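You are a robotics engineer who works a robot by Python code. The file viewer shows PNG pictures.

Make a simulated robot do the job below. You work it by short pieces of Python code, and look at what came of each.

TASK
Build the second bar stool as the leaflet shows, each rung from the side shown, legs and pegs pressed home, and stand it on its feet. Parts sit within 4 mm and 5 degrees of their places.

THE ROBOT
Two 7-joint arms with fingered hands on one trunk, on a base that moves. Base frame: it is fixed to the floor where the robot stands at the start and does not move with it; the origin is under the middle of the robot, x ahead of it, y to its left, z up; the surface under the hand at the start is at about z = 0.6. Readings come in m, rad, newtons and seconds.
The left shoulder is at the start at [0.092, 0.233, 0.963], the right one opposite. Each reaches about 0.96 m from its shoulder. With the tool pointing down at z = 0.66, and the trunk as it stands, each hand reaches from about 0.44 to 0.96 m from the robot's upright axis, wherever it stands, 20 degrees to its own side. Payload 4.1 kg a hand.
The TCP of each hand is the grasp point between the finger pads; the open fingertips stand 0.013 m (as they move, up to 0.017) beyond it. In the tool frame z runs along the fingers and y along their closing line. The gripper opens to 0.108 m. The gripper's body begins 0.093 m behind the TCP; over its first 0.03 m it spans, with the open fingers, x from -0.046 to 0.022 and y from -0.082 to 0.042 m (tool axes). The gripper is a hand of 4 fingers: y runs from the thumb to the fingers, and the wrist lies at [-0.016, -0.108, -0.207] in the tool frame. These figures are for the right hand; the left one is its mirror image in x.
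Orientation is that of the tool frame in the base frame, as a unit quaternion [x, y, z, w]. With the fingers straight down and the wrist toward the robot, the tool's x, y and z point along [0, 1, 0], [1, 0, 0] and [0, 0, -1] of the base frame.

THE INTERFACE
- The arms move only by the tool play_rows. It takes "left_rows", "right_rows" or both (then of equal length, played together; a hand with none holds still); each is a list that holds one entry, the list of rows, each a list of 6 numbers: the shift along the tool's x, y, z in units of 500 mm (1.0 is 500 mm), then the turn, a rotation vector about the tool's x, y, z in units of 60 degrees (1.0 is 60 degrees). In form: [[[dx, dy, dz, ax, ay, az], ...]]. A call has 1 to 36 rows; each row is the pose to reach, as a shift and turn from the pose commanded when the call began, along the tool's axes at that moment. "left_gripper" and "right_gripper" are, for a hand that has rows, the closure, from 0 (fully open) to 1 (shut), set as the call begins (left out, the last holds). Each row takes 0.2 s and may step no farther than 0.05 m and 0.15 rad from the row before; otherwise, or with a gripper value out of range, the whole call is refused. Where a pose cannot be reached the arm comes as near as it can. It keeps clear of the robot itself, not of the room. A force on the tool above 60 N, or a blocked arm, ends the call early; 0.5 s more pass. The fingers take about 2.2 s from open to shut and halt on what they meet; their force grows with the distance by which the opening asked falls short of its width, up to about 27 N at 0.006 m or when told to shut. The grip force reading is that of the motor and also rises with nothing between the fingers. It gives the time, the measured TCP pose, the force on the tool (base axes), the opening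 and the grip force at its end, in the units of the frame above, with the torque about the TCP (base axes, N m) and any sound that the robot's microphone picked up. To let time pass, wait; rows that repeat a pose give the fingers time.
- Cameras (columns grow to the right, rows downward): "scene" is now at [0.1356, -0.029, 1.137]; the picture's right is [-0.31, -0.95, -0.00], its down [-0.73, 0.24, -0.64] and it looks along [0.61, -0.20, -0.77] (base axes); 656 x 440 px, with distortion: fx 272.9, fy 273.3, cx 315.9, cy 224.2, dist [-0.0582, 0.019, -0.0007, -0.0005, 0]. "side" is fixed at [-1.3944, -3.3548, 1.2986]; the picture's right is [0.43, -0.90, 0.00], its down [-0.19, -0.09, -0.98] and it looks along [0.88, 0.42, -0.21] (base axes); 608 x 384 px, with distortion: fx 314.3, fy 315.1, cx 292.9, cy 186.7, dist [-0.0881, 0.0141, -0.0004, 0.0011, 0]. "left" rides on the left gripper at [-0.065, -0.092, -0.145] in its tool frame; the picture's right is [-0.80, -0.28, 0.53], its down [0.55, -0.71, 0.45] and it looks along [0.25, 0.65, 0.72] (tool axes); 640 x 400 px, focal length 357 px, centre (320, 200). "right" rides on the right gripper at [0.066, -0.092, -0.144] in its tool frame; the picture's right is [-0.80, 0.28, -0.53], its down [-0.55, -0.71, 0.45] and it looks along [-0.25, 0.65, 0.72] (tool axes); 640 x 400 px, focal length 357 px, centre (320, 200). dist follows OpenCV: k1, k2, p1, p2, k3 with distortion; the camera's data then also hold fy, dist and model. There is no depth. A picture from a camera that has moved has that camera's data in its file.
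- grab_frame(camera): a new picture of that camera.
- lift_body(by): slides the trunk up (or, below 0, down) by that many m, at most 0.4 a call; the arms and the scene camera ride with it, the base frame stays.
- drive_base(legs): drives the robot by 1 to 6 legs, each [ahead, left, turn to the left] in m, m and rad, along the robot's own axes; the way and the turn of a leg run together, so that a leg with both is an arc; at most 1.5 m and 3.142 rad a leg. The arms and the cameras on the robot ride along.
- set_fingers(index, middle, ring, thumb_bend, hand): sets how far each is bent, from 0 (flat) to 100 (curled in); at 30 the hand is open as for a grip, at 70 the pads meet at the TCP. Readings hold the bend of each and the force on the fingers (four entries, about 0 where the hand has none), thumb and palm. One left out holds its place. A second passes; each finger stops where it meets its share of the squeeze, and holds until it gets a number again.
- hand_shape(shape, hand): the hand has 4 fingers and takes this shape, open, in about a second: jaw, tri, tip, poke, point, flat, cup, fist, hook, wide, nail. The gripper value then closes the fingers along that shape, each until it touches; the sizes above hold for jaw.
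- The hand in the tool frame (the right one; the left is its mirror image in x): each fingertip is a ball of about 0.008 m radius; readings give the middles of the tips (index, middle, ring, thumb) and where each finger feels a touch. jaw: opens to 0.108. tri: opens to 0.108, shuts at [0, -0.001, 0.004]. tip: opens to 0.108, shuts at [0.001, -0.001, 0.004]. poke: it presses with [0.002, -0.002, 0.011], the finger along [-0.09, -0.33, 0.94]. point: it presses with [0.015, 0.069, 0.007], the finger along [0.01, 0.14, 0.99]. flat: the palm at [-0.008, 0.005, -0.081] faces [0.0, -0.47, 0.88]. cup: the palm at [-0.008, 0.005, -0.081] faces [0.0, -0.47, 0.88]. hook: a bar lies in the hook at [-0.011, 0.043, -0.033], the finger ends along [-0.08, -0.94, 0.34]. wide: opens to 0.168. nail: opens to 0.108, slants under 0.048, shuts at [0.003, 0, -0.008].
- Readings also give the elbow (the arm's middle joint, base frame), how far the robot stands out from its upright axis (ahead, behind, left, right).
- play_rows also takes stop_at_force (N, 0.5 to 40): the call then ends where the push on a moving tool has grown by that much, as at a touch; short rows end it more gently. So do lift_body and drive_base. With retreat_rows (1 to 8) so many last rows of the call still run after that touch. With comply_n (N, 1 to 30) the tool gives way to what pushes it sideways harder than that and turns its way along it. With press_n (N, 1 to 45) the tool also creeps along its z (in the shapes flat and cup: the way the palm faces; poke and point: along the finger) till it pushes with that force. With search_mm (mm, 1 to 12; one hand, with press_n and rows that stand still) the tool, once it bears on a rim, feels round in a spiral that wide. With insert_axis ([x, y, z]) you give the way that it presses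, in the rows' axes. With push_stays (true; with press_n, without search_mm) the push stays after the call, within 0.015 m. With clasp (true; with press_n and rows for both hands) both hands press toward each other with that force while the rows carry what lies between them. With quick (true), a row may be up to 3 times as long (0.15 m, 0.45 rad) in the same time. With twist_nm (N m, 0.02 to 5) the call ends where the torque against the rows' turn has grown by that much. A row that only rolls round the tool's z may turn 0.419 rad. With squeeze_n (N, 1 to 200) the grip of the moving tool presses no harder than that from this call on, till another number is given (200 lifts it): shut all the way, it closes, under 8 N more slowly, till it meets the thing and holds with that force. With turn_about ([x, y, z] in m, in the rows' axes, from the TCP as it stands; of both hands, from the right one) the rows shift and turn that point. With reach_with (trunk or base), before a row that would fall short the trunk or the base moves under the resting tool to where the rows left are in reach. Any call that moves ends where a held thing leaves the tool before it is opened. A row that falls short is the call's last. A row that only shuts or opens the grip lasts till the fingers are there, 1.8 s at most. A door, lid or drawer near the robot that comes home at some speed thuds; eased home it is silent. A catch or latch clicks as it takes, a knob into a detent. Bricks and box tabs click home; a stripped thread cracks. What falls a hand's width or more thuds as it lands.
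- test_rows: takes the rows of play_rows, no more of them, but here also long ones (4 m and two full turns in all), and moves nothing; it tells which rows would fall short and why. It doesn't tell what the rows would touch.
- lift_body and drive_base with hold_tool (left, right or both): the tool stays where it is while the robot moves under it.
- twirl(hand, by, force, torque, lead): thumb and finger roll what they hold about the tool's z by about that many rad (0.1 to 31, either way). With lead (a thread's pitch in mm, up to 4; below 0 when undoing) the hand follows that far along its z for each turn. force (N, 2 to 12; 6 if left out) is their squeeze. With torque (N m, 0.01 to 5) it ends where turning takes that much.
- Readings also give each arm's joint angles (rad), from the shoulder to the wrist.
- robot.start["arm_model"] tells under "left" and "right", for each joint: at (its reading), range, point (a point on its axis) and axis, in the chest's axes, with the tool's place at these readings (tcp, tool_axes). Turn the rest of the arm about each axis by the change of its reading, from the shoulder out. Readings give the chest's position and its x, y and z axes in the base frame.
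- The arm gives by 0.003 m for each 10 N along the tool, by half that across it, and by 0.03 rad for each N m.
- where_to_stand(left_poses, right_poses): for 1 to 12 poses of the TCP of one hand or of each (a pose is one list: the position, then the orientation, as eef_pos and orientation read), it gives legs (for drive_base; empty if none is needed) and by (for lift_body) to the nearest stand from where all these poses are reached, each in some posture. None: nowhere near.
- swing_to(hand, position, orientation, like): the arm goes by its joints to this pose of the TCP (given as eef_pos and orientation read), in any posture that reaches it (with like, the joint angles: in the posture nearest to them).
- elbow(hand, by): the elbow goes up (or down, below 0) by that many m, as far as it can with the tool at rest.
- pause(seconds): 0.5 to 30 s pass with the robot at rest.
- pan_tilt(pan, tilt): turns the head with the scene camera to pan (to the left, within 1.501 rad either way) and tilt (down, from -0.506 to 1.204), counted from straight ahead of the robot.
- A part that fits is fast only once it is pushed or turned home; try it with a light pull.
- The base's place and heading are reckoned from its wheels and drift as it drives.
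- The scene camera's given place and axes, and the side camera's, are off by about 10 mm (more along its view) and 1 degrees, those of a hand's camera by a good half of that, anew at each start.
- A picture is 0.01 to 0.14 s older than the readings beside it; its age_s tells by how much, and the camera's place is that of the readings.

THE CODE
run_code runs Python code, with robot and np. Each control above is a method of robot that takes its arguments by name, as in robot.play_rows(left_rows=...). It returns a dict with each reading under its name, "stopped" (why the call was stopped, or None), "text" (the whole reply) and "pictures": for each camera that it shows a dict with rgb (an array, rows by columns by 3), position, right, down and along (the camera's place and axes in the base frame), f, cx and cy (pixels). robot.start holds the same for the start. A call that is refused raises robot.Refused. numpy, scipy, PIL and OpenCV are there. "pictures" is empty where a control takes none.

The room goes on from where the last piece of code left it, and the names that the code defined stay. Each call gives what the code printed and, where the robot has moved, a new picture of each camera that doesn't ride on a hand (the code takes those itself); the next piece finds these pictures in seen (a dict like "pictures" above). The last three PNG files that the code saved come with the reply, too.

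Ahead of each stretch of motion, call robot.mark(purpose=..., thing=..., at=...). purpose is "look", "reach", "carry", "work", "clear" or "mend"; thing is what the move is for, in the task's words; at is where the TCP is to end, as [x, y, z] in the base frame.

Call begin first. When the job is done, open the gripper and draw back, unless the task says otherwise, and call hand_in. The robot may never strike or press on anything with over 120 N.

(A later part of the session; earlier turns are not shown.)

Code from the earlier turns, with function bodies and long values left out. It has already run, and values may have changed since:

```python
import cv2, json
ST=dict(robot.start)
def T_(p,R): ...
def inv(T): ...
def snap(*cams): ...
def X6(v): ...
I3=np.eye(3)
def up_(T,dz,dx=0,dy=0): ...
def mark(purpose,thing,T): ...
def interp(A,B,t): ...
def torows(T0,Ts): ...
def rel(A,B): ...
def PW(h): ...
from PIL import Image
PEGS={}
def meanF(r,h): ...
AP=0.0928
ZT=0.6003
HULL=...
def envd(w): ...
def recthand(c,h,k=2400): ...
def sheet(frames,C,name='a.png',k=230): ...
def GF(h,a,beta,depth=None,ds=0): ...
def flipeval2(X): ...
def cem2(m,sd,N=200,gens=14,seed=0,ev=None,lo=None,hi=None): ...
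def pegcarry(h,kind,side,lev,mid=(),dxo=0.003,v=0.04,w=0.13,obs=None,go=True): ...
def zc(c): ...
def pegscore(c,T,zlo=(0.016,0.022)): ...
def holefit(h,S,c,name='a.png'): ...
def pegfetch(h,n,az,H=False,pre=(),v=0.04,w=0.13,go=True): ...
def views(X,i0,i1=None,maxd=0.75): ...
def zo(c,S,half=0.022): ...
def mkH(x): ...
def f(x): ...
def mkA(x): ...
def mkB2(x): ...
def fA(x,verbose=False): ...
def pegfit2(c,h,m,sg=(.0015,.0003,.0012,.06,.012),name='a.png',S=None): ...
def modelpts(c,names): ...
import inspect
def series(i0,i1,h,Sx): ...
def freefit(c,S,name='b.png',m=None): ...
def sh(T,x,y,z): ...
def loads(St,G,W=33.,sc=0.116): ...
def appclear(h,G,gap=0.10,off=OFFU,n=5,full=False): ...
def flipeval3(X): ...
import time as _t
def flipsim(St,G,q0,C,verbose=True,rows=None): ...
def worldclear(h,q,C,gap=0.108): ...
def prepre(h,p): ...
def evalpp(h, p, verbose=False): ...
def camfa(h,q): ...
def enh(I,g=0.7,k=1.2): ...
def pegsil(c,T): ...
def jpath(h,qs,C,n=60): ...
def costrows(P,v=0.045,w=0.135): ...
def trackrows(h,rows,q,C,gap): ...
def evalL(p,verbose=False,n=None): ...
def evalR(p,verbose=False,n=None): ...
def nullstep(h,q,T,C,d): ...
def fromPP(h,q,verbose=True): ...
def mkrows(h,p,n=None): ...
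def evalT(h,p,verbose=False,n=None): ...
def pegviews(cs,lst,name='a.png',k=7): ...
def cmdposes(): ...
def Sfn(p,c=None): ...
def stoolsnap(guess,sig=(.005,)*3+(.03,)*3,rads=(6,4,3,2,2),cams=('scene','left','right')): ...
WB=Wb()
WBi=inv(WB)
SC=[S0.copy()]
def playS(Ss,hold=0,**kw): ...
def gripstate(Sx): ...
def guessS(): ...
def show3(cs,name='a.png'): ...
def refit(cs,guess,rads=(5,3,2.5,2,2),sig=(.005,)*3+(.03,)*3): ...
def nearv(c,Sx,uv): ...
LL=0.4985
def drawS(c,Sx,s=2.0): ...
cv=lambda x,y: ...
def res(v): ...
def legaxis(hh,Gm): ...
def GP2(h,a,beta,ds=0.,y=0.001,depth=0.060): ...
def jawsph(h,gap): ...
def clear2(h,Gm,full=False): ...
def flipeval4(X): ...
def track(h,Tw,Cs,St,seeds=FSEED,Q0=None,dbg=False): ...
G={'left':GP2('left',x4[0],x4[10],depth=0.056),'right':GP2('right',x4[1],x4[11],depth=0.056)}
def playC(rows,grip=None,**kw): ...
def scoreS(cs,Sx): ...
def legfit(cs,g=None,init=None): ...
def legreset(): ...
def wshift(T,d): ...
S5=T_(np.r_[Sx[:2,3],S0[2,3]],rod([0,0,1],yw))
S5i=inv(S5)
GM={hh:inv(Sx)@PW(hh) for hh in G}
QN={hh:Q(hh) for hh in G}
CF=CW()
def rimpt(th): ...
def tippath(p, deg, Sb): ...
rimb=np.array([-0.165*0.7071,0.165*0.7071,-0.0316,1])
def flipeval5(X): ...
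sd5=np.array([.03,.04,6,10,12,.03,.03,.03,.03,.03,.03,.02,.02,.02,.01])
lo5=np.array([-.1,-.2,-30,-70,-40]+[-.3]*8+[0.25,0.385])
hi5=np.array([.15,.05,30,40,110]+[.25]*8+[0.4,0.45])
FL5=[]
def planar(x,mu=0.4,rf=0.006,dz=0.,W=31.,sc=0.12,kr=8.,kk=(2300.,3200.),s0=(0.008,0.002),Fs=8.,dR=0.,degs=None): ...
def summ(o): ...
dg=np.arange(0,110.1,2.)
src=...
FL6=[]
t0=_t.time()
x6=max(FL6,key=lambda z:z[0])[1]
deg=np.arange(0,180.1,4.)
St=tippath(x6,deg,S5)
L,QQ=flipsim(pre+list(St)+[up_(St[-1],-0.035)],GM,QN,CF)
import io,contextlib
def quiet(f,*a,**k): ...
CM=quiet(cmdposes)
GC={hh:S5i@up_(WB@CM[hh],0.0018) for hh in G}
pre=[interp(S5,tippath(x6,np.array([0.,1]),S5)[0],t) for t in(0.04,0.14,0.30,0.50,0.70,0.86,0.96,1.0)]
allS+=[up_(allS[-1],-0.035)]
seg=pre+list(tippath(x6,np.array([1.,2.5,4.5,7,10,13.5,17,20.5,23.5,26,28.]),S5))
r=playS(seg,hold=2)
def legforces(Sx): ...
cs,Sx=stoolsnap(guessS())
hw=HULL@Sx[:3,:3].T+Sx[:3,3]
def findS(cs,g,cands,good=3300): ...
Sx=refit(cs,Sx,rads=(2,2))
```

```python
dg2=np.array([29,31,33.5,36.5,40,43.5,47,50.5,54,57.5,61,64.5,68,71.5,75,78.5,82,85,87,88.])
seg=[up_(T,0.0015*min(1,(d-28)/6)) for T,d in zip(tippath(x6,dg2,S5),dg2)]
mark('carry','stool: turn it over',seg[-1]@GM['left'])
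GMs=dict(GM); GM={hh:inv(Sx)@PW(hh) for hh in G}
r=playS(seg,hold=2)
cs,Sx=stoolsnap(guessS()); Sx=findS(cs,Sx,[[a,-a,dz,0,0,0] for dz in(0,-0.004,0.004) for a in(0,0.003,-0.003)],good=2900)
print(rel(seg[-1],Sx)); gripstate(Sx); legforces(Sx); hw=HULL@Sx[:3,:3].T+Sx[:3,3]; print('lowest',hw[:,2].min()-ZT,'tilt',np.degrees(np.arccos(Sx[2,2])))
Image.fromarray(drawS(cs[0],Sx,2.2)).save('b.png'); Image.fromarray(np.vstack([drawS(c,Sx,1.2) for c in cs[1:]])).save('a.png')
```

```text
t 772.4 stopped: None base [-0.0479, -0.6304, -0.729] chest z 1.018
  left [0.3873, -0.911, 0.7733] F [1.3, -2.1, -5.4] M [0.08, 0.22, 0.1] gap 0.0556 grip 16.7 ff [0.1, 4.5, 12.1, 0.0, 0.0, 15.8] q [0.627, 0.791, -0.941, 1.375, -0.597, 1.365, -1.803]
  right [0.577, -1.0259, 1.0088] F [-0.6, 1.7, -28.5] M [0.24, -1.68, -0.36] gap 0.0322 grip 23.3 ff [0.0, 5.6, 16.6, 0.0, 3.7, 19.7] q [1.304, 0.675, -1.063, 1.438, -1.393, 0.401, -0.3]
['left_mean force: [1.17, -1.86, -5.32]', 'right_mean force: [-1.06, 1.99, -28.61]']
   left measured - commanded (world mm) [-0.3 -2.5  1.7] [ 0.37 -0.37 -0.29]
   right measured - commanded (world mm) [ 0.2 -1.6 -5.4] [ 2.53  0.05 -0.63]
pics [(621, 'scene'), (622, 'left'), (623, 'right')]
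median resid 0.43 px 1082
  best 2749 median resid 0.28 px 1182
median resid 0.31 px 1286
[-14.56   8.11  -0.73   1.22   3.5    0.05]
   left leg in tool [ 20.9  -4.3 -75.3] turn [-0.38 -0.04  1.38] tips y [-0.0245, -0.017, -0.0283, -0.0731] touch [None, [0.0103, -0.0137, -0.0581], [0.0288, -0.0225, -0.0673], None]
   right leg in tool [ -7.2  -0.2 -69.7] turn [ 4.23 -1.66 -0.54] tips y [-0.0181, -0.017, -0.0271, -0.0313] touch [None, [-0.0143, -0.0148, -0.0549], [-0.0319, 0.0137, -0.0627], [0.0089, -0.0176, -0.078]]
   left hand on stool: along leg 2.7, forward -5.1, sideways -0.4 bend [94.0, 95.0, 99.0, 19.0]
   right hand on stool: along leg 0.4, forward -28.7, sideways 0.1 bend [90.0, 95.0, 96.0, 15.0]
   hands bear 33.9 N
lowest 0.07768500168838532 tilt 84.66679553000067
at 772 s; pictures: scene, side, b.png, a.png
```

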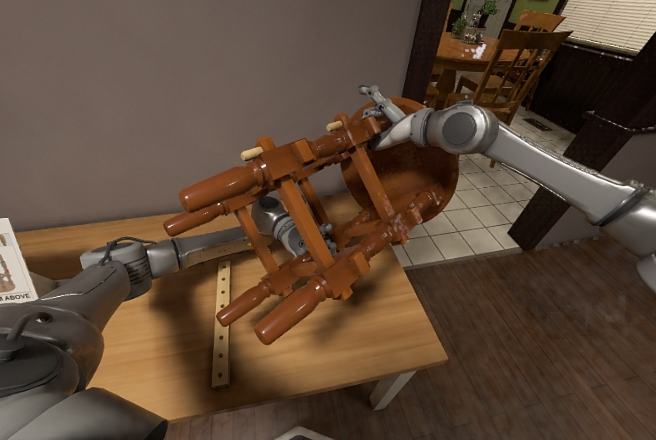

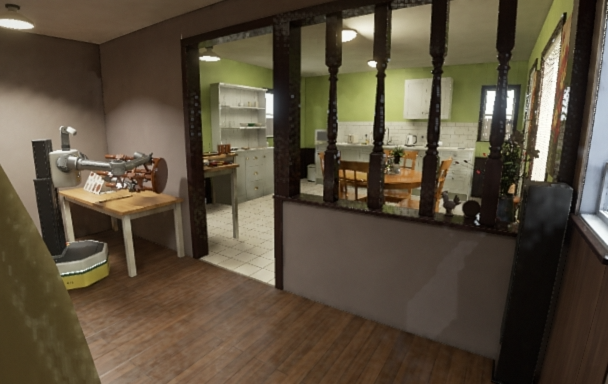

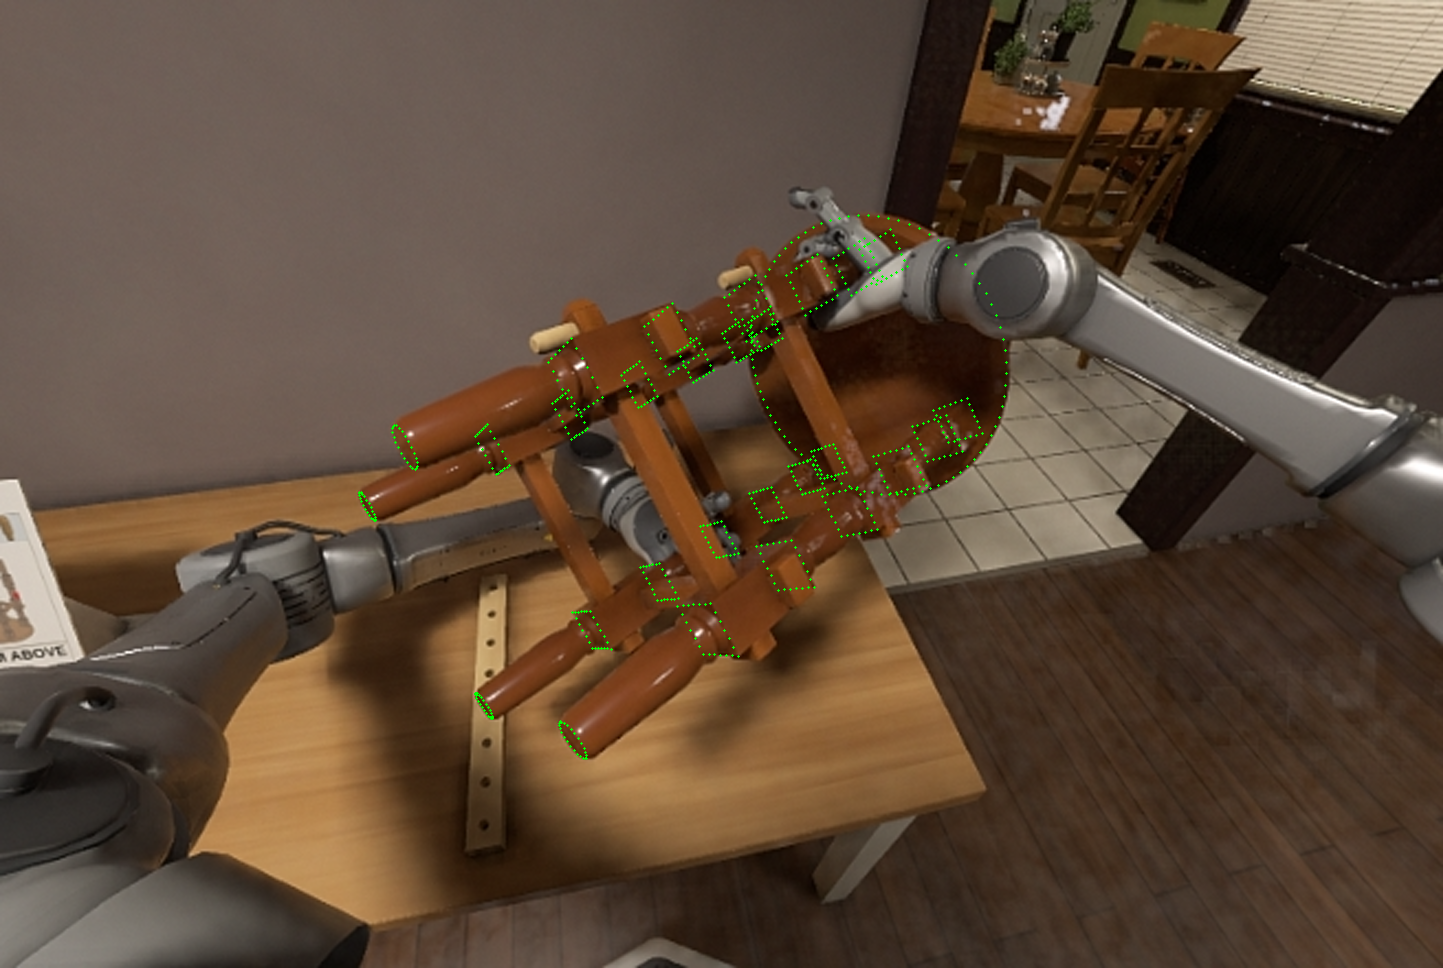

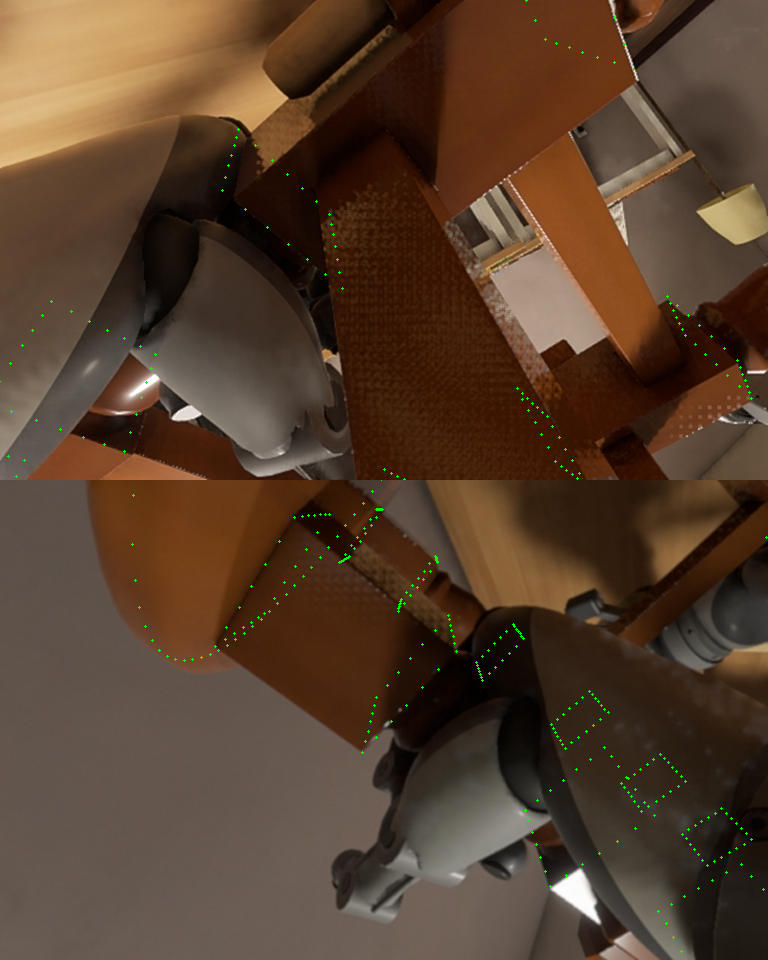

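```python
import inspect
degs=np.arange(88,181,4.0); degs[-1]=180
St=tippath(x6,degs,S5)
for d,T in zip(degs,St):
    hw=HULL@T[:3,:3].T+T[:3,3]
    com=(T@np.array([0,0,.116,1]))[:3]
    print(int(d),'com',com.round(3),'axis',T[:3,2].round(2),'low %.3f'%(hw[:,2].min()-ZT),'x %.3f..%.3f y %.3f..%.3f'%(hw[:,0].min(),hw[:,0].max(),hw[:,1].min(),hw[:,1].max()), 'env %.3f'%envd(hw).min())
print(SC[0].round(3)); print(St[0].round(3))
print({k:ST[k] for k in ST if 'joint' in k or 'chest' in k})
print(QN); print(CF)
```

```text
88 com [ 0.305 -1.298  0.864] axis [-0.59  0.81  0.03] low 0.093 x -0.041..0.526 y -1.515..-0.902 env 0.069
92 com [ 0.303 -1.304  0.878] axis [-0.61  0.79 -0.03] low 0.094 x -0.048..0.525 y -1.523..-0.912 env 0.070
96 com [ 0.301 -1.31   0.892] axis [-0.63  0.77 -0.1 ] low 0.090 x -0.056..0.521 y -1.529..-0.923 env 0.074
100 com [ 0.296 -1.314  0.906] axis [-0.65  0.74 -0.17] low 0.087 x -0.064..0.517 y -1.533..-0.934 env 0.078
104 com [ 0.291 -1.317  0.919] axis [-0.67  0.7  -0.24] low 0.083 x -0.072..0.511 y -1.538..-0.946 env 0.083
108 com [ 0.286 -1.319  0.933] axis [-0.68  0.67 -0.31] low 0.074 x -0.078..0.507 y -1.540..-0.959 env 0.074
112 com [ 0.279 -1.32   0.948] axis [-0.69  0.62 -0.37] low 0.067 x -0.083..0.501 y -1.541..-0.972 env 0.068
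116 com [ 0.272 -1.32   0.964] axis [-0.69  0.58 -0.44] low 0.063 x -0.086..0.494 y -1.540..-0.986 env 0.063
120 com [ 0.265 -1.319  0.98 ] axis [-0.69  0.53 -0.5 ] low 0.060 x -0.088..0.485 y -1.537..-1.000 env 0.061
124 com [ 0.259 -1.317  0.996] axis [-0.68  0.48 -0.56] low 0.059 x -0.086..0.479 y -1.533..-1.014 env 0.059
128 com [ 0.252 -1.314  1.01 ] axis [-0.67  0.42 -0.62] low 0.058 x -0.082..0.473 y -1.526..-1.028 env 0.058
132 com [ 0.245 -1.311  1.023] axis [-0.65  0.37 -0.67] low 0.057 x -0.088..0.467 y -1.519..-1.042 env 0.057
136 com [ 0.24  -1.307  1.034] axis [-0.62  0.31 -0.72] low 0.056 x -0.093..0.459 y -1.510..-1.055 env 0.056
140 com [ 0.235 -1.302  1.043] axis [-0.59  0.26 -0.77] low 0.054 x -0.095..0.454 y -1.500..-1.068 env 0.054
144 com [ 0.231 -1.297  1.048] axis [-0.55  0.21 -0.81] low 0.051 x -0.092..0.450 y -1.489..-1.078 env 0.051
148 com [ 0.228 -1.292  1.05 ] axis [-0.51  0.16 -0.85] low 0.047 x -0.086..0.445 y -1.477..-1.083 env 0.047
152 com [ 0.226 -1.287  1.051] axis [-0.46  0.11 -0.88] low 0.043 x -0.076..0.439 y -1.465..-1.087 env 0.044
156 com [ 0.224 -1.281  1.051] axis [-0.4   0.07 -0.91] low 0.041 x -0.062..0.432 y -1.454..-1.090 env 0.041
160 com [ 0.223 -1.276  1.049] axis [-0.34  0.04 -0.94] low 0.039 x -0.045..0.427 y -1.446..-1.092 env 0.039
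164 com [ 0.223 -1.27   1.047] axis [-0.28  0.02 -0.96] low 0.038 x -0.025..0.422 y -1.440..-1.093 env 0.038
168 com [ 0.222 -1.265  1.042] axis [-0.21 -0.   -0.98] low 0.037 x -0.004..0.415 y -1.440..-1.092 env 0.037
172 com [ 0.223 -1.261  1.036] axis [-0.14 -0.01 -0.99] low 0.036 x 0.013..0.406 y -1.437..-1.091 env 0.037
176 com [ 0.223 -1.256  1.028] axis [-0.07 -0.01 -1.  ] low 0.036 x 0.033..0.396 y -1.431..-1.087 env 0.036
180 com [ 0.224 -1.252  1.018] axis [-0. -0. -1.] low 0.035 x 0.055..0.393 y -1.422..-1.083 env 0.035
[[ 0.584  0.555 -0.592  0.374]
 [ 0.399  0.439  0.805 -1.391]
 [ 0.707 -0.707  0.035  0.861]
 [ 0.     0.     0.     1.   ]]
[[ 0.584  0.555 -0.592  0.374]
 [ 0.399  0.439  0.805 -1.391]
 [ 0.707 -0.707  0.035  0.86 ]
 [ 0.     0.     0.     1.   ]]
{'left_joint angles': [0.627, 0.791, -0.941, 1.375, -0.597, 1.365, -1.803], 'right_joint angles': [1.304, 0.675, -1.063, 1.438, -1.393, 0.401, -0.3], 'chest position': [-0.0417, -0.6329, 1.018], 'chest axes': [[0.7447, -0.6674, -0.0084], [0.6674, 0.7447, -0.0012], [0.007, -0.0047, 1.0]], "left joints allow a turn about the tool's z of": [1.571, -1.047], "right joints allow a turn about the tool's z of": [3.665, -0.175]}
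{'left': array([ 0.766,  1.323, -1.203,  1.969, -0.206,  1.309, -0.393]), 'right': array([ 0.695,  0.251, -0.838,  1.096, -0.789,  0.682, -0.14 ])}
[[ 0.87    0.4931  0.0028 -0.3067]
 [-0.4931  0.87   -0.0005 -1.0503]
 [-0.0027 -0.0009  1.      1.0172]
 [ 0.      0.      0.      1.    ]]
at 772 s; pictures: none, as the robot has not moved
```

```python
def sm(u): u=np.clip(u,0,1); return u*u*(3-2*u)
def restpath(degs,dy=0.025,dx=0.0,dz=0.008,dzend=0.0):
    St=tippath(x6,degs,S5); out=[]
    for d,T in zip(degs,St):
        a=sm((d-88)/30); b=sm((d-120)/60)
        out.append(up_(T,0.0015+dz*a+(dzend-dz)*sm((d-160)/20),dx*b,dy*b))
    return out
qn={h:np.array(ST[h+'_joint angles']) for h in G}
u=np.linspace(0,1,31)[1:]
ease=lambda u,a=0.15: np.where(u<a,u*u/(2*a*(1-a)),np.where(u>1-a,1-(1-u)**2/(2*a*(1-a)),(u-a/2)/(1-a)))
degs2=88+92*ease(u)
print(np.diff(np.r_[88,degs2]).round(1))
for dy,dx in((0,0),(0.025,0),(0.025,0.015),(0.04,0.0),(0.025,-0.015)):
    print('--',dy,dx); seg=restpath(degs2,dy,dx); L,QQ=flipsim(seg,GC,qn,CF)
```

```text
[0.4 1.2 2.  2.8 3.5 3.6 3.6 3.6 3.6 3.6 3.6 3.6 3.6 3.6 3.6 3.6 3.6 3.6 3.6 3.6 3.6 3.6 3.6 3.6 3.6 3.5 2.8 2.  1.2 0.4]
-- 0 0
left margin 0.63 err 0.0002 dq 0.06 arm-stool 0.043 env 0.052@0 body 0.171 cam-forearm 0.043 [ 0.57  0.87 -0.62  1.69 -1.36  0.12 -2.32]
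right margin 0.54 err 0.0001 dq 0.13 arm-stool 0.036 env 0.185@0 body 0.152 cam-forearm -0.009 [ 0.83  0.48 -0.46  1.79 -0.89  1.13 -2.46]
l-r 0.177 stool-env 0.037 stool-chest 0.074
-- 0.025 0
left margin 0.59 err 0.0002 dq 0.05 arm-stool 0.043 env 0.052@0 body 0.171 cam-forearm 0.043 [ 0.49  0.87 -0.53  1.72 -1.32  0.17 -2.39]
right margin 0.56 err 0.0001 dq 0.14 arm-stool 0.036 env 0.185@0 body 0.148 cam-forearm -0.009 [ 0.84  0.45 -0.49  1.82 -0.92  1.08 -2.44]
l-r 0.177 stool-env 0.037 stool-chest 0.074
-- 0.025 0.015
left margin 0.53 err 0.0002 dq 0.05 arm-stool 0.043 env 0.052@0 body 0.171 cam-forearm 0.043 [ 0.49  0.83 -0.49  1.67 -1.27  0.22 -2.47]
right margin 0.54 err 0.0001 dq 0.14 arm-stool 0.036 env 0.185@0 body 0.146 cam-forearm -0.009 [ 0.86  0.44 -0.5   1.77 -0.91  1.09 -2.46]
l-r 0.177 stool-env 0.037 stool-chest 0.074
-- 0.04 0.0
left margin 0.56 err 0.0002 dq 0.05 arm-stool 0.043 env 0.052@0 body 0.171 cam-forearm 0.043 [ 0.45  0.87 -0.49  1.73 -1.29  0.2  -2.44]
right margin 0.58 err 0.0001 dq 0.14 arm-stool 0.036 env 0.185@0 body 0.146 cam-forearm -0.009 [ 0.85  0.44 -0.52  1.83 -0.94  1.05 -2.42]
l-r 0.177 stool-env 0.037 stool-chest 0.073
-- 0.025 -0.015
left margin 0.63 err 0.0002 dq 0.06 arm-stool 0.043 env 0.052@0 body 0.171 cam-forearm 0.043 [ 0.51  0.93 -0.6   1.76 -1.37  0.1  -2.29]
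right margin 0.55 err 0.0001 dq 0.14 arm-stool 0.036 env 0.185@0 body 0.150 cam-forearm -0.009 [ 0.82  0.47 -0.49  1.87 -0.92  1.07 -2.42]
l-r 0.177 stool-env 0.037 stool-chest 0.073
at 772 s; pictures: none, as the robot has not moved
```

```python
seg=restpath(degs2,0.025,0.0); L,QQ=flipsim(seg,GC,qn,CF)
print('cam-forearm right',L[:,13].round(3))
rows={hh:[WBi@T@GC[hh] for T in seg] for hh in G}
r=robot.test_rows(**{hh+'_rows':[torows(CM[hh],rows[hh])] for hh in G}); print(r['text'][:1500])
for hh in G:
    P=[CM[hh]]+rows[hh]
    print(hh,'max step mm',max(np.linalg.norm(P[i+1][:3,3]-P[i][:3,3]) for i in range(len(P)-1))*1000, rel(P[0],P[1]))
```

```text
left margin 0.59 err 0.0002 dq 0.05 arm-stool 0.043 env 0.052@0 body 0.171 cam-forearm 0.043 [ 0.49  0.87 -0.53  1.72 -1.32  0.17 -2.39]
right margin 0.56 err 0.0001 dq 0.14 arm-stool 0.036 env 0.185@0 body 0.148 cam-forearm -0.009 [ 0.84  0.45 -0.49  1.82 -0.92  1.08 -2.44]
l-r 0.177 stool-env 0.037 stool-chest 0.074
cam-forearm right [-0.009 -0.009 -0.008 -0.007 -0.006 -0.005 -0.003 -0.002 -0.     0.002  0.004  0.006  0.008  0.011  0.014  0.016  0.02   0.023  0.027  0.031  0.035  0.038
  0.042  0.046  0.049  0.051  0.053  0.054  0.055  0.055]
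every row is in reach
left fingertips at the last pose, as now bent (base frame): [[0.537, -0.923, 0.906], [0.544, -0.924, 0.884], [0.542, -0.906, 0.865], [0.471, -0.938, 0.884]]
right fingertips at the last pose, as now bent (base frame): [[0.279, -0.9, 1.069], [0.283, -0.908, 1.051], [0.276, -0.917, 1.04], [0.252, -0.861, 1.064]]
left max step mm 16.71477992995802 [-1.32  0.02  0.99  0.    0.07  0.42]
right max step mm 22.27361358962942 [-0.78 -1.73  0.16  0.01 -0.28 -0.33]
at 772 s; pictures: scene, side
```

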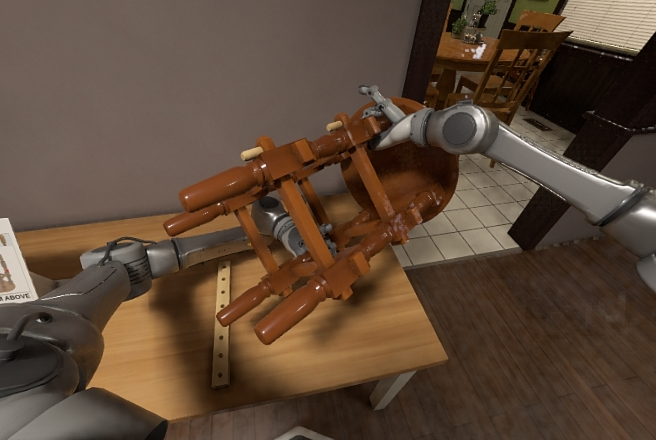

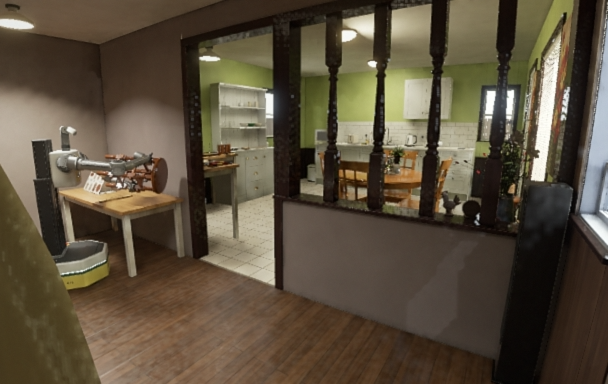

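```python
try: Sx
except NameError: print('no Sx')
GM={hh:inv(Sx)@PW(hh) for hh in G}
print({hh:rel(GC[hh],GM[hh]) for hh in G})
u=np.linspace(0,1,17)[1:]
dA=88+48*ease(u,0.18)
seg=restpath(dA,0.025,0.0)
mark('carry','stool: turn it over onto its feet',restpath([180],0.025)[-1]@GM['left'])
r=playS(seg,hold=2)
cs,Sx=stoolsnap(guessS())
gripstate(Sx); legforces(Sx)
print('tilt',np.degrees(np.arccos(Sx[2,2])), 'low',(HULL@Sx[:3,:3].T+Sx[:3,3])[:,2].min()-ZT, rel(seg[-1],Sx))
```

```text
{'left': array([-6.59, -0.57,  5.08,  0.11,  0.06,  3.44]), 'right': array([-12.19,  -5.56,   2.74,   2.69,  -2.44,  -3.11])}
Traceback (most recent call last):
  File "code457", line 8, in <module>
    mark('carry','stool: turn it over onto its feet',restpath([180],0.025)[-1]@GM['left'])
                                                     ~~~~~~~~^^^^^^^^^^^^^
  File "code455", line 3, in restpath
    St=tippath(x6,degs,S5); out=[]
TypeError: unsupported operand type(s) for /: 'list' and 'float'
at 772 s; pictures: none, as the robot has not moved
```

```python
mark('carry','stool: turn it over onto its feet',restpath(np.array([180.]),0.025)[-1]@GM['left'])
r=playS(seg,hold=2)
cs,Sx=stoolsnap(guessS())
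gripstate(Sx); legforces(Sx)
print('tilt',np.degrees(np.arccos(Sx[2,2])), 'low',(HULL@Sx[:3,:3].T+Sx[:3,3])[:,2].min()-ZT, rel(seg[-1],Sx))
```

```text
t 776.1 stopped: None base [-0.0479, -0.6305, -0.729] chest z 1.0184
  left [0.378, -1.0321, 0.8849] F [-4.5, 3.5, -6.8] M [0.0, 0.76, 0.5] gap 0.0556 grip 15.2 ff [0.1, 4.7, 12.4, 0.0, 0.0, 13.0] q [0.639, 0.651, -0.703, 1.595, -0.88, 0.71, -2.149]
  right [0.4162, -0.8996, 1.1794] F [3.5, -3.3, -27.0] M [1.43, -1.11, 0.13] gap 0.0322 grip 20.4 ff [0.0, 5.1, 14.7, 0.0, 3.2, 16.9] q [1.342, 0.827, -0.78, 1.829, -1.309, 0.564, -0.976]
['left_mean force: [-3.92, 3.11, -6.8]', 'right_mean force: [3.75, -2.8, -26.93]']
   left measured - commanded (world mm) [-1.7 -2.4  0.4] [ 0.29 -1.17  0.14]
   right measured - commanded (world mm) [ 2.9 -3.1 -3. ] [ 2.23  2.   -0.42]
pics [(624, 'scene'), (625, 'left'), (626, 'right')]
median resid 0.40 px 1498
   left leg in tool [ 21.2  -4.9 -74.9] turn [-0.12 -0.62 -0.21] tips y [-0.0245, -0.0174, -0.0287, -0.0731] touch [None, [0.0096, -0.0151, -0.0578], [0.0294, -0.0233, -0.0674], None]
   right leg in tool [ -8.6  -0.1 -70.1] turn [-0.22  2.24  0.19] tips y [-0.0181, -0.0166, -0.0271, -0.0313] touch [None, [-0.016, -0.0155, -0.0534], [-0.0308, 0.0153, -0.0641], [0.0084, -0.0171, -0.0771]]
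   left hand on stool: along leg -8.3, forward -1.6, sideways 0.2 bend [94.0, 95.0, 99.0, 19.0]
   right hand on stool: along leg -14.9, forward -22.9, sideways 0.1 bend [90.0, 95.0, 96.0, 15.0]
   hands bear 33.7 N
tilt 132.8638435515005 low 0.06691687779656763 [-13.37   7.36   3.07   1.35   3.07   0.06]
at 776 s; pictures: scene, side
```

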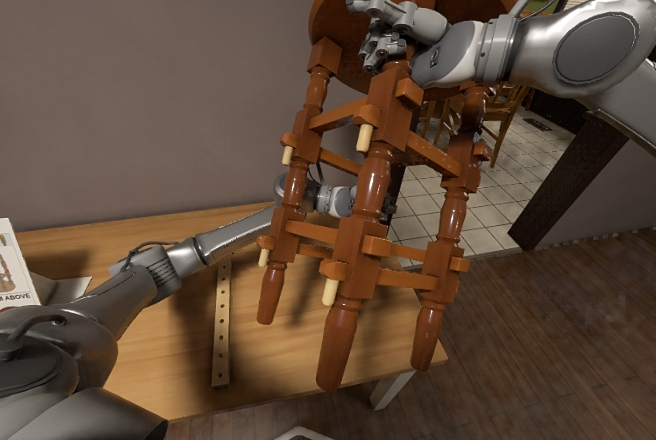

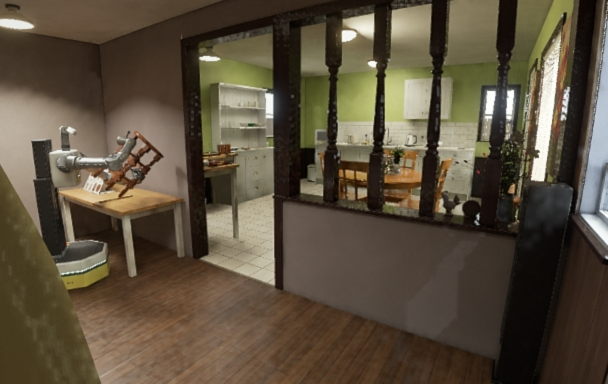

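```python
Dl=inv(SC[0])@Sx
u=np.linspace(0,1,18)[1:]
dB=136+44*ease(u,0.18)
base=restpath(dB,0.025,0.0,dzend=-0.005)
seg=[T@interp(np.eye(4),inv(Dl),float(sm(a))) for T,a in zip(base,u)]
qn={h:np.array(ST[h+'_joint angles']) for h in G}
L,QQ=flipsim(seg,GC,qn,CF)
for T in seg[::2]:
    A=T@Dl; hw=HULL@A[:3,:3].T+A[:3,3]; print('%.1f low %.3f env %.3f'%(np.degrees(np.arccos(np.clip(A[2,2],-1,1))),hw[:,2].min()-ZT,envd(hw).min()))
rows={hh:[WBi@T@GC[hh] for T in seg] for hh in G}
r=robot.test_rows(**{hh+'_rows':[torows(CM[hh],rows[hh])] for hh in G}); print(r['text'][:300])
A=seg[-1]@Dl
print([ (A@np.array([a*AP,b*AP,LL,1]))[:3].round(3) for a in(1,-1) for b in(1,-1)])
```

```text
left margin 0.51 err 0.0002 dq 0.04 arm-stool 0.042 env 0.106@0 body 0.174 cam-forearm 0.051 [ 0.48  0.84 -0.5   1.72 -1.31  0.18 -2.48]
right margin 0.51 err 0.0001 dq 0.13 arm-stool 0.043 env 0.203@16 body 0.146 cam-forearm 0.015 [ 0.81  0.46 -0.49  1.85 -0.93  1.09 -2.49]
l-r 0.177 stool-env 0.027 stool-chest 0.079
133.4 low 0.067 env 0.067
137.8 low 0.063 env 0.063
144.5 low 0.056 env 0.056
151.3 low 0.049 env 0.050
158.1 low 0.046 env 0.046
165.0 low 0.042 env 0.042
171.8 low 0.036 env 0.036
177.8 low 0.032 env 0.032
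180.0 low 0.031 env 0.032
every row is in reach
left fingertips at the last pose, as now bent (base frame): [[0.534, -0.923, 0.909], [0.543, -0.924, 0.887], [0.542, -0.906, 0.868], [0.47, -0.939, 0.884]]
right fingertips at the last pose, as now bent (base frame): [[0.268, -0.897, 1.057], [0.274, -0.907, 1.04], [0.267, -0.91
[array([ 0.195, -1.1  ,  0.632]), array([ 0.096, -1.257,  0.632]), array([ 0.352, -1.198,  0.632]), array([ 0.253, -1.355,  0.632])]
at 776 s; pictures: scene, side
```

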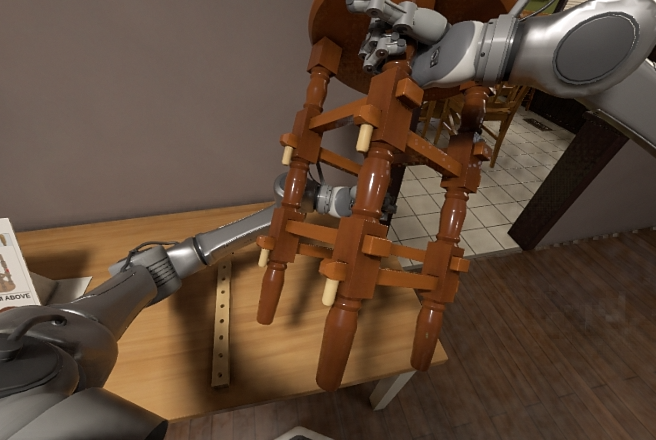

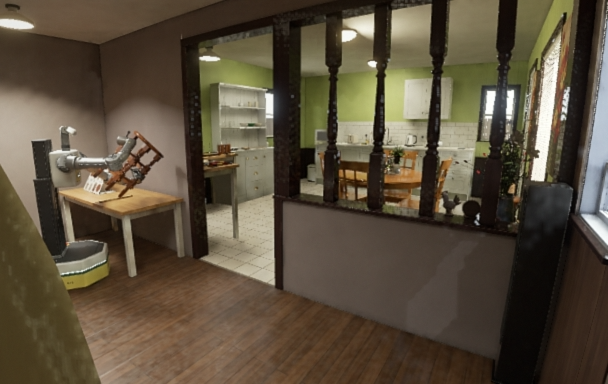

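```python
GM={hh:inv(Sx)@PW(hh) for hh in G}
mark('carry','stool: turn it over onto its feet',seg[-1]@GC['left'])
r=playS(seg,hold=2)
cs,Sx=stoolsnap(guessS())
gripstate(Sx); legforces(Sx)
print('tilt',np.degrees(np.arccos(Sx[2,2])), 'low',(HULL@Sx[:3,:3].T+Sx[:3,3])[:,2].min()-ZT, rel(seg[-1],Sx))
print([ (Sx@np.array([a*AP,b*AP,LL,1]))[:3].round(4) for a in(1,-1) for b in(1,-1)])
```

```text
t 780.2 stopped: None base [-0.0479, -0.6305, -0.729] chest z 1.0185
  left [0.5306, -0.9799, 0.8939] F [-2.4, 0.3, -15.6] M [-1.09, 0.68, 0.25] gap 0.0556 grip 15.1 ff [0.0, 5.3, 12.1, 0.0, 1.0, 11.6] q [0.435, 0.785, -0.454, 1.73, -1.283, 0.188, -2.546]
  right [0.2722, -0.8548, 1.0521] F [2.2, 0.9, -18.9] M [1.4, 0.2, 0.28] gap 0.0323 grip 20.0 ff [5.8, 7.0, 8.9, 0.0, 10.1, 8.6] q [0.782, 0.431, -0.478, 1.861, -0.937, 1.079, -2.48]
['left_mean force: [-2.33, -0.32, -14.83]', 'right_mean force: [3.16, 0.63, -18.74]']
   left measured - commanded (world mm) [ 0.6 -1.7 -2.9] [-0.33 -2.04  0.28]
   right measured - commanded (world mm) [ 1.6 -3.1 -2.1] [-0.06  2.6  -0.17]
pics [(627, 'scene'), (628, 'left'), (629, 'right')]
median resid 0.70 px 1015
   left leg in tool [ 21.5  -6.3 -66.8] turn [-0.67 -0.64  0.18] tips y [-0.0245, -0.0174, -0.0279, -0.0731] touch [None, [0.0108, -0.0137, -0.0577], [0.0296, -0.0232, -0.0692], [-0.0093, -0.0228, -0.0758]]
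   right leg in tool [ -8.6   3.8 -70.5] turn [-1.98  0.65 -0.03] tips y [-0.0181, -0.018, -0.0271, -0.032] touch [[0.0165, 0.0245, -0.0768], [-0.0157, -0.0159, -0.0547], [-0.0304, 0.0137, -0.0637], [0.0093, -0.0177, -0.0778]]
   left hand on stool: along leg -14.8, forward 2.3, sideways 0.3 bend [94.0, 95.0, 100.0, 19.0]
   right hand on stool: along leg -18.7, forward -3.2, sideways -0.7 bend [90.0, 95.0, 96.0, 15.0]
   hands bear 33.6 N
tilt 179.83569638399908 low 0.027519729121079917 [-11.51   3.58   6.55   1.52   3.06   0.26]
[array([ 0.1911, -1.1029,  0.6279]), array([ 0.0917, -1.2596,  0.6284]), array([ 0.3478, -1.2023,  0.6279]), array([ 0.2484, -1.359 ,  0.6284])]
at 780 s; pictures: scene, side
```

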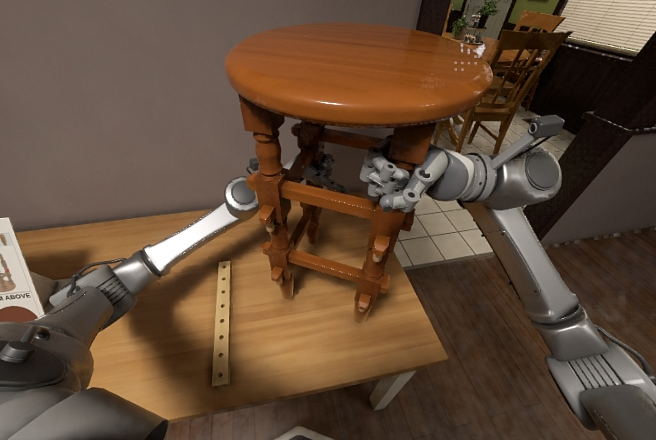

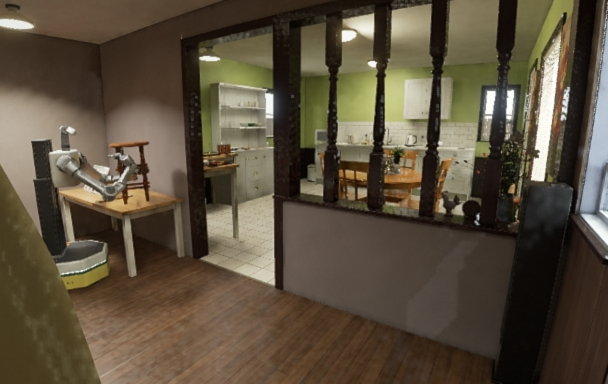

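```python
g=guessS()
print('guess tilt',np.degrees(np.arccos(g[2,2])),[ (g@np.array([a*AP,b*AP,LL,1]))[:3].round(4) for a in(1,-1) for b in(1,-1)])
cands=[[0,0,0,0,0,0]]+[[0,0,0,a,b,0] for a in(-.03,0,.03) for b in(-.03,0,.03) if a or b]
Sx=findS(cs,g,cands,good=3500)
gripstate(Sx)
print('tilt',np.degrees(np.arccos(Sx[2,2])), 'low',(HULL@Sx[:3,:3].T+Sx[:3,3])[:,2].min()-ZT)
print([ (Sx@np.array([a*AP,b*AP,LL,1]))[:3].round(4) for a in(1,-1) for b in(1,-1)])
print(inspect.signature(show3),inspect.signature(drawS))
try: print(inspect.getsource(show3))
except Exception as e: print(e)
```

```text
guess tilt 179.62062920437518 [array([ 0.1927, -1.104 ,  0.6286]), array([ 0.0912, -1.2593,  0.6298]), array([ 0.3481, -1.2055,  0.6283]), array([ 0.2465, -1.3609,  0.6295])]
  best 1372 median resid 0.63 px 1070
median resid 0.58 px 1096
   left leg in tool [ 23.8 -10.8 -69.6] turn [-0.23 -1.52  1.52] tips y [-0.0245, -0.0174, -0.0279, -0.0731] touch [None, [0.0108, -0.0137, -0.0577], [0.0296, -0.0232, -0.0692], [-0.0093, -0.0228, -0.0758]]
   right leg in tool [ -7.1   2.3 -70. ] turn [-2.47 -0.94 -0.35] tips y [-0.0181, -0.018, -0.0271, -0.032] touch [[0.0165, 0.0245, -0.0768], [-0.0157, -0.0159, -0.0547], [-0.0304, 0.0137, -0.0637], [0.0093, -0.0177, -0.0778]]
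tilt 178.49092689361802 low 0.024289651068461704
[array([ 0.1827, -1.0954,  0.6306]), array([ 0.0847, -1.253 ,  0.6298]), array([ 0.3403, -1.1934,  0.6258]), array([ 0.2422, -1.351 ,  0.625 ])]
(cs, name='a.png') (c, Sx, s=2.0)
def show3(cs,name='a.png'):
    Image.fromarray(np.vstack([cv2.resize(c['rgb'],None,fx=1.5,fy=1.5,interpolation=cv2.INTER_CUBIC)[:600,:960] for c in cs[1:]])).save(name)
at 780 s; pictures: none, as the robot has not moved
```

```python
for i,c in enumerate(cs):
    im=drawS(c,g,2.0)
    (im if isinstance(im,Image.Image) else Image.fromarray(im)).save('d%d.png'%i)
```

```text
at 780 s; pictures: d0.png, d1.png, d2.png
```

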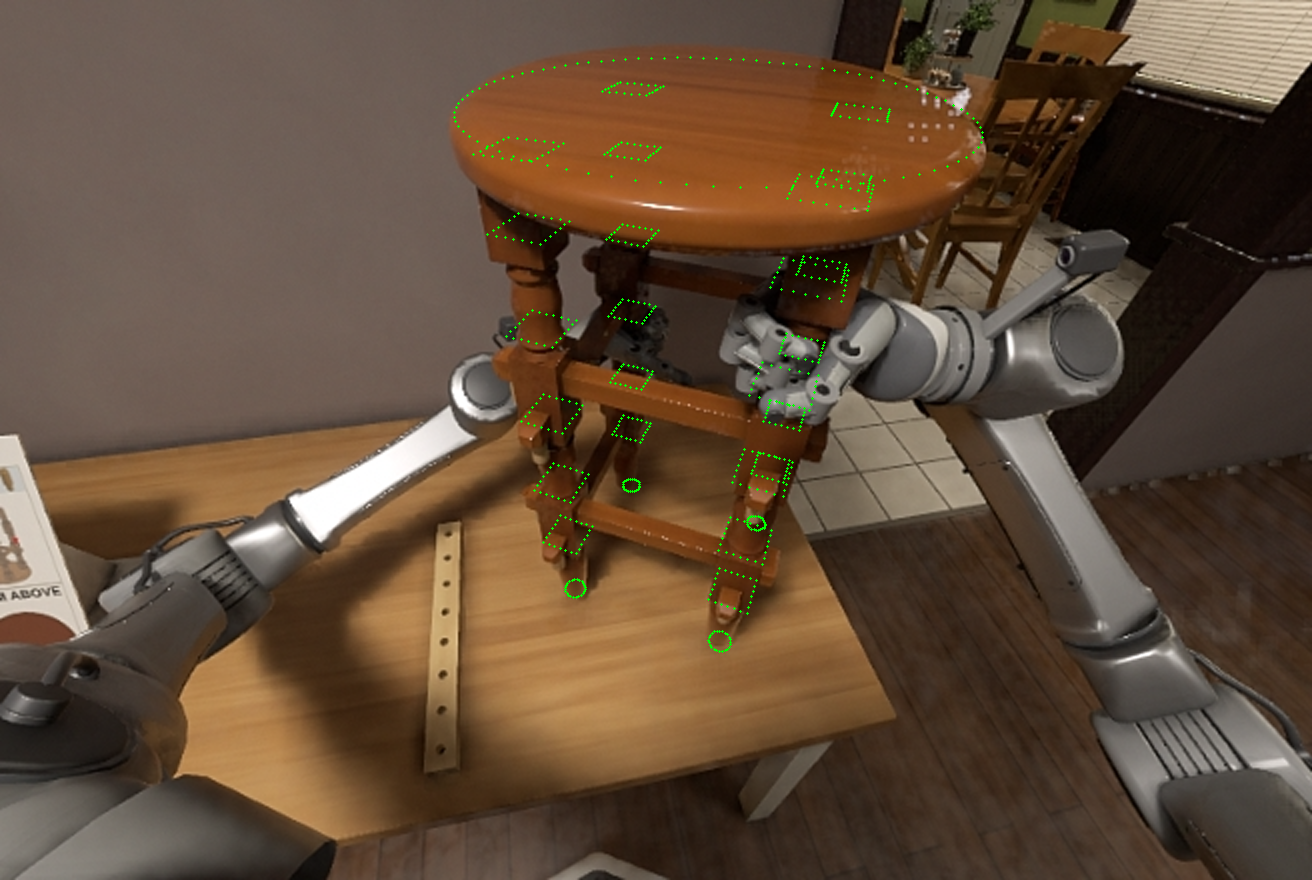

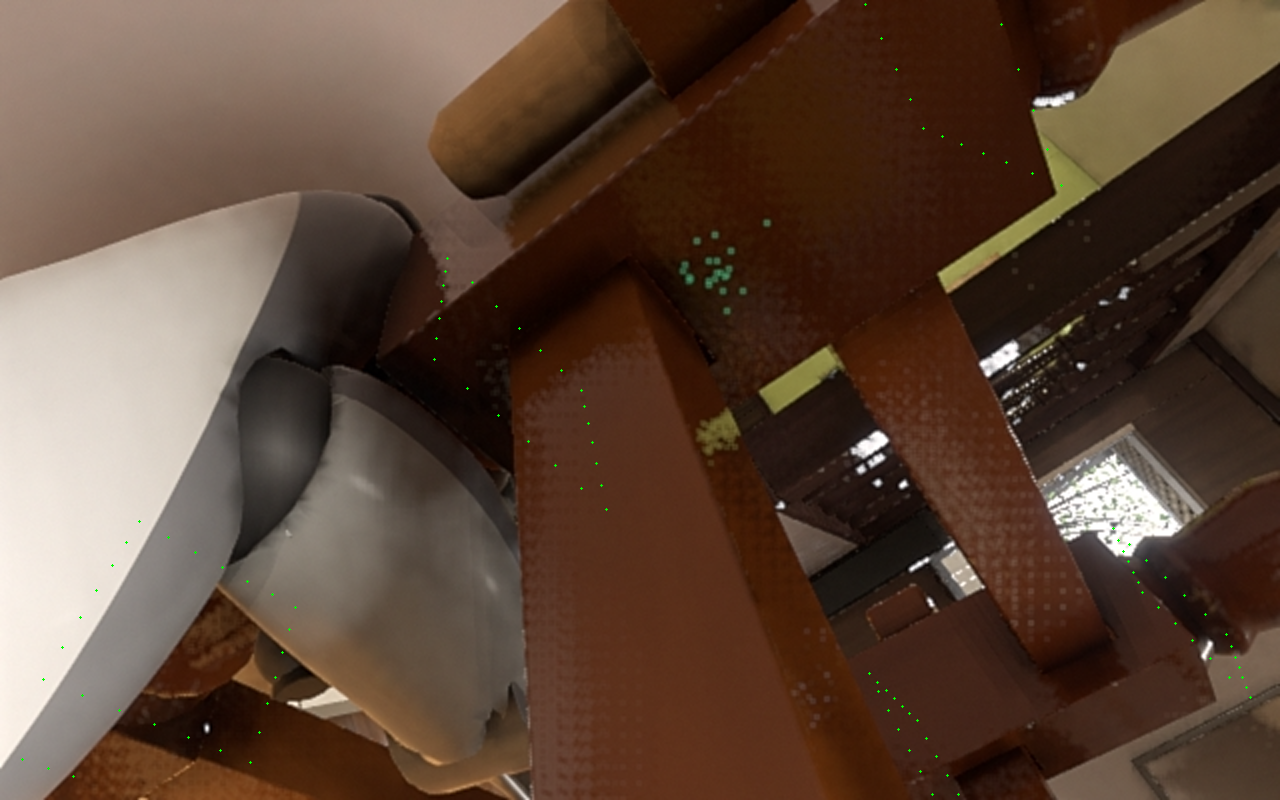

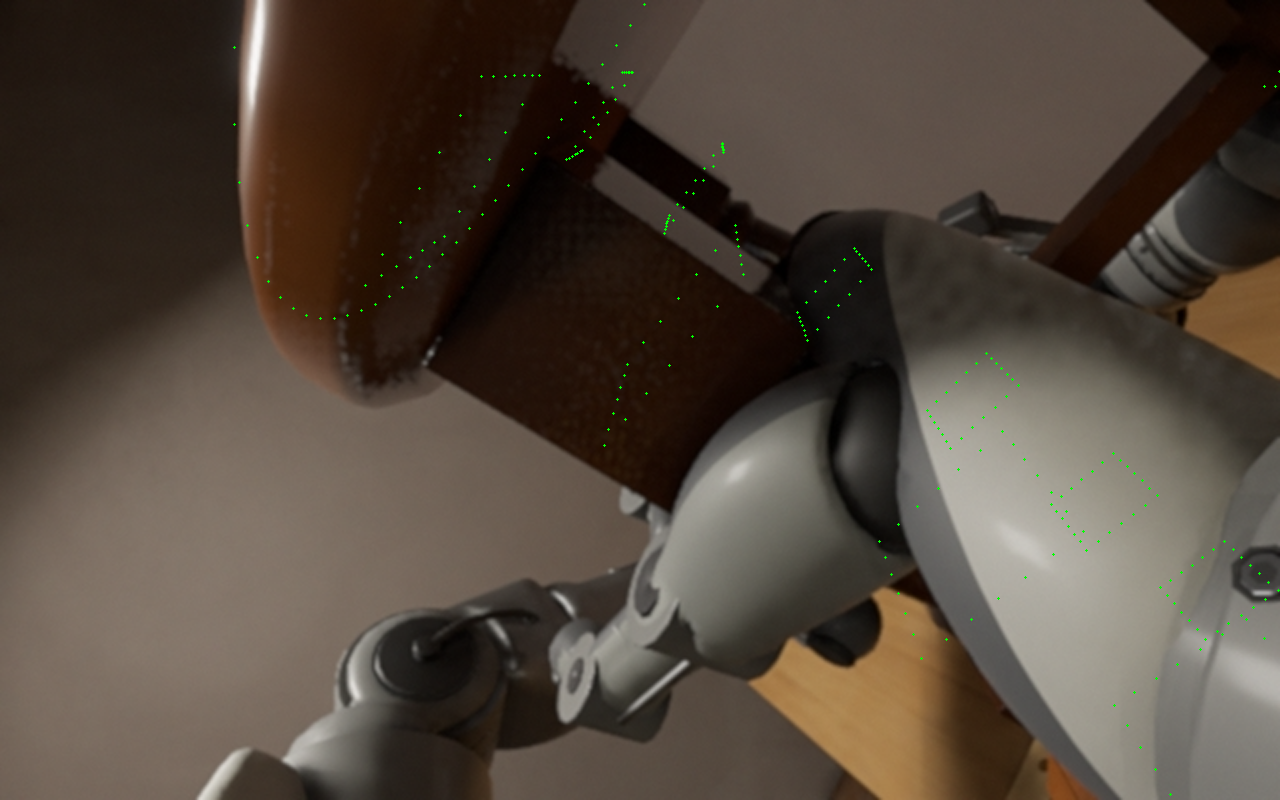

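```python
S_h=SC[0].copy()
dz=np.array([0.002,0.006,0.011,0.016,0.020,0.023,0.025,0.0265,0.028,0.029,0.030,0.031])
seg=[up_(S_h,-d) for d in dz]
mark('carry','stool: stand it on its feet',seg[-1]@GC['left'])
r=playS(seg,hold=3)
g=guessS(); legforces(g)
print('guess tilt',np.degrees(np.arccos(g[2,2])),[ (g@np.array([a*AP,b*AP,LL,1]))[:3].round(4) for a in(1,-1) for b in(1,-1)])
```

```text
t 783.3 stopped: None base [-0.048, -0.6304, -0.729] chest z 1.0179
  left [0.5301, -0.977, 0.8665] F [1.4, -0.5, 1.6] M [-0.14, 0.22, -0.07] gap 0.0556 grip 17.4 ff [0.0, 4.7, 13.5, 0.1, 1.0, 15.6] q [0.394, 0.726, -0.417, 1.689, -1.262, 0.253, -2.655]
  right [0.2747, -0.8529, 1.0297] F [11.0, 1.0, 12.4] M [-0.41, -0.5, 0.67] gap 0.0324 grip 19.8 ff [1.7, 5.6, 12.4, 0.0, 7.1, 12.5] q [0.777, 0.438, -0.504, 1.833, -0.942, 1.117, -2.56]
['left_mean force: [0.02, 0.26, 1.41]', 'right_mean force: [10.64, 0.79, 13.62]', 'heard: pop']
   left measured - commanded (world mm) [-0.5  1.   0.7] [ 0.38 -0.27  0.1 ]
   right measured - commanded (world mm) [ 3.6 -0.8  6.5] [ 1.13 -0.81 -0.91]
   left hand on stool: along leg 1.4, forward -0.0, sideways -0.2 bend [94.0, 95.0, 99.0, 19.0]
   right hand on stool: along leg 13.4, forward -10.9, sideways -0.6 bend [90.0, 95.0, 96.0, 15.0]
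   hands bear -15.0 N
guess tilt 178.65418187737717 [array([ 0.2034, -1.1046,  0.6069]), array([ 0.1024, -1.2603,  0.6066]), array([ 0.359 , -1.2056,  0.6113]), array([ 0.258 , -1.3613,  0.6109])]
at 783 s; pictures: scene, side
```

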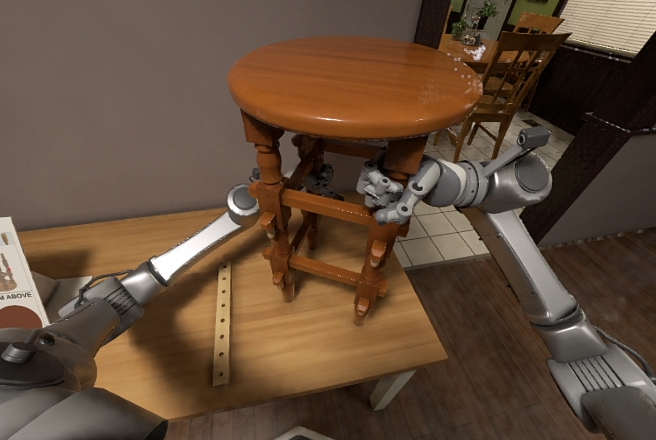

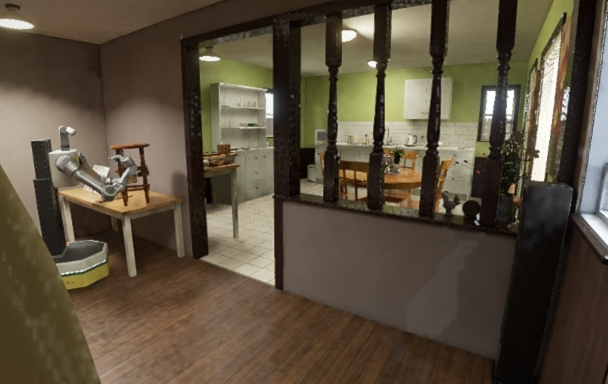

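```python
cs_prev=cs
cs=snap('scene','left','right')
def Z(c,x0,y0,x1,y1,s): return cv2.resize(c['rgb'][y0:y1,x0:x1],None,fx=s,fy=s,interpolation=cv2.INTER_CUBIC)
Image.fromarray(np.hstack([enh(Z(cs_prev[0],230,80,450,340,3.2)),enh(Z(cs[0],230,90,450,350,3.2))])).save('a.png')
Image.fromarray(np.vstack([np.hstack([enh(cs_prev[1]['rgb']),enh(cs[1]['rgb'])]),np.hstack([enh(cs_prev[2]['rgb']),enh(cs[2]['rgb'])])])).save('b.png')
print(ST['right_touch'],ST['left_touch'])
print(PEGS)
```

```text
pics [(630, 'scene'), (631, 'left'), (632, 'right')]
[[0.0176, 0.026, -0.0791], [-0.0152, -0.0148, -0.0542], [-0.0311, 0.0143, -0.0633], [0.0089, -0.0177, -0.0786]] [None, [0.0096, -0.0139, -0.058], [0.0288, -0.0227, -0.0677], [-0.0084, -0.0221, -0.0781]]
{'PL-0': ('L', -1, 0), 'PH-0': ('H', -1, 0), 'PL+0': ('L', 1, 0), 'PH+0': ('H', 1, 0), 'PL-1': ('L', -1, 1), 'PL+1': ('L', 1, 1), 'PH+1': ('H', 1, 1), 'PH-1': ('H', -1, 1)}
at 783 s; pictures: a.png, b.png
```

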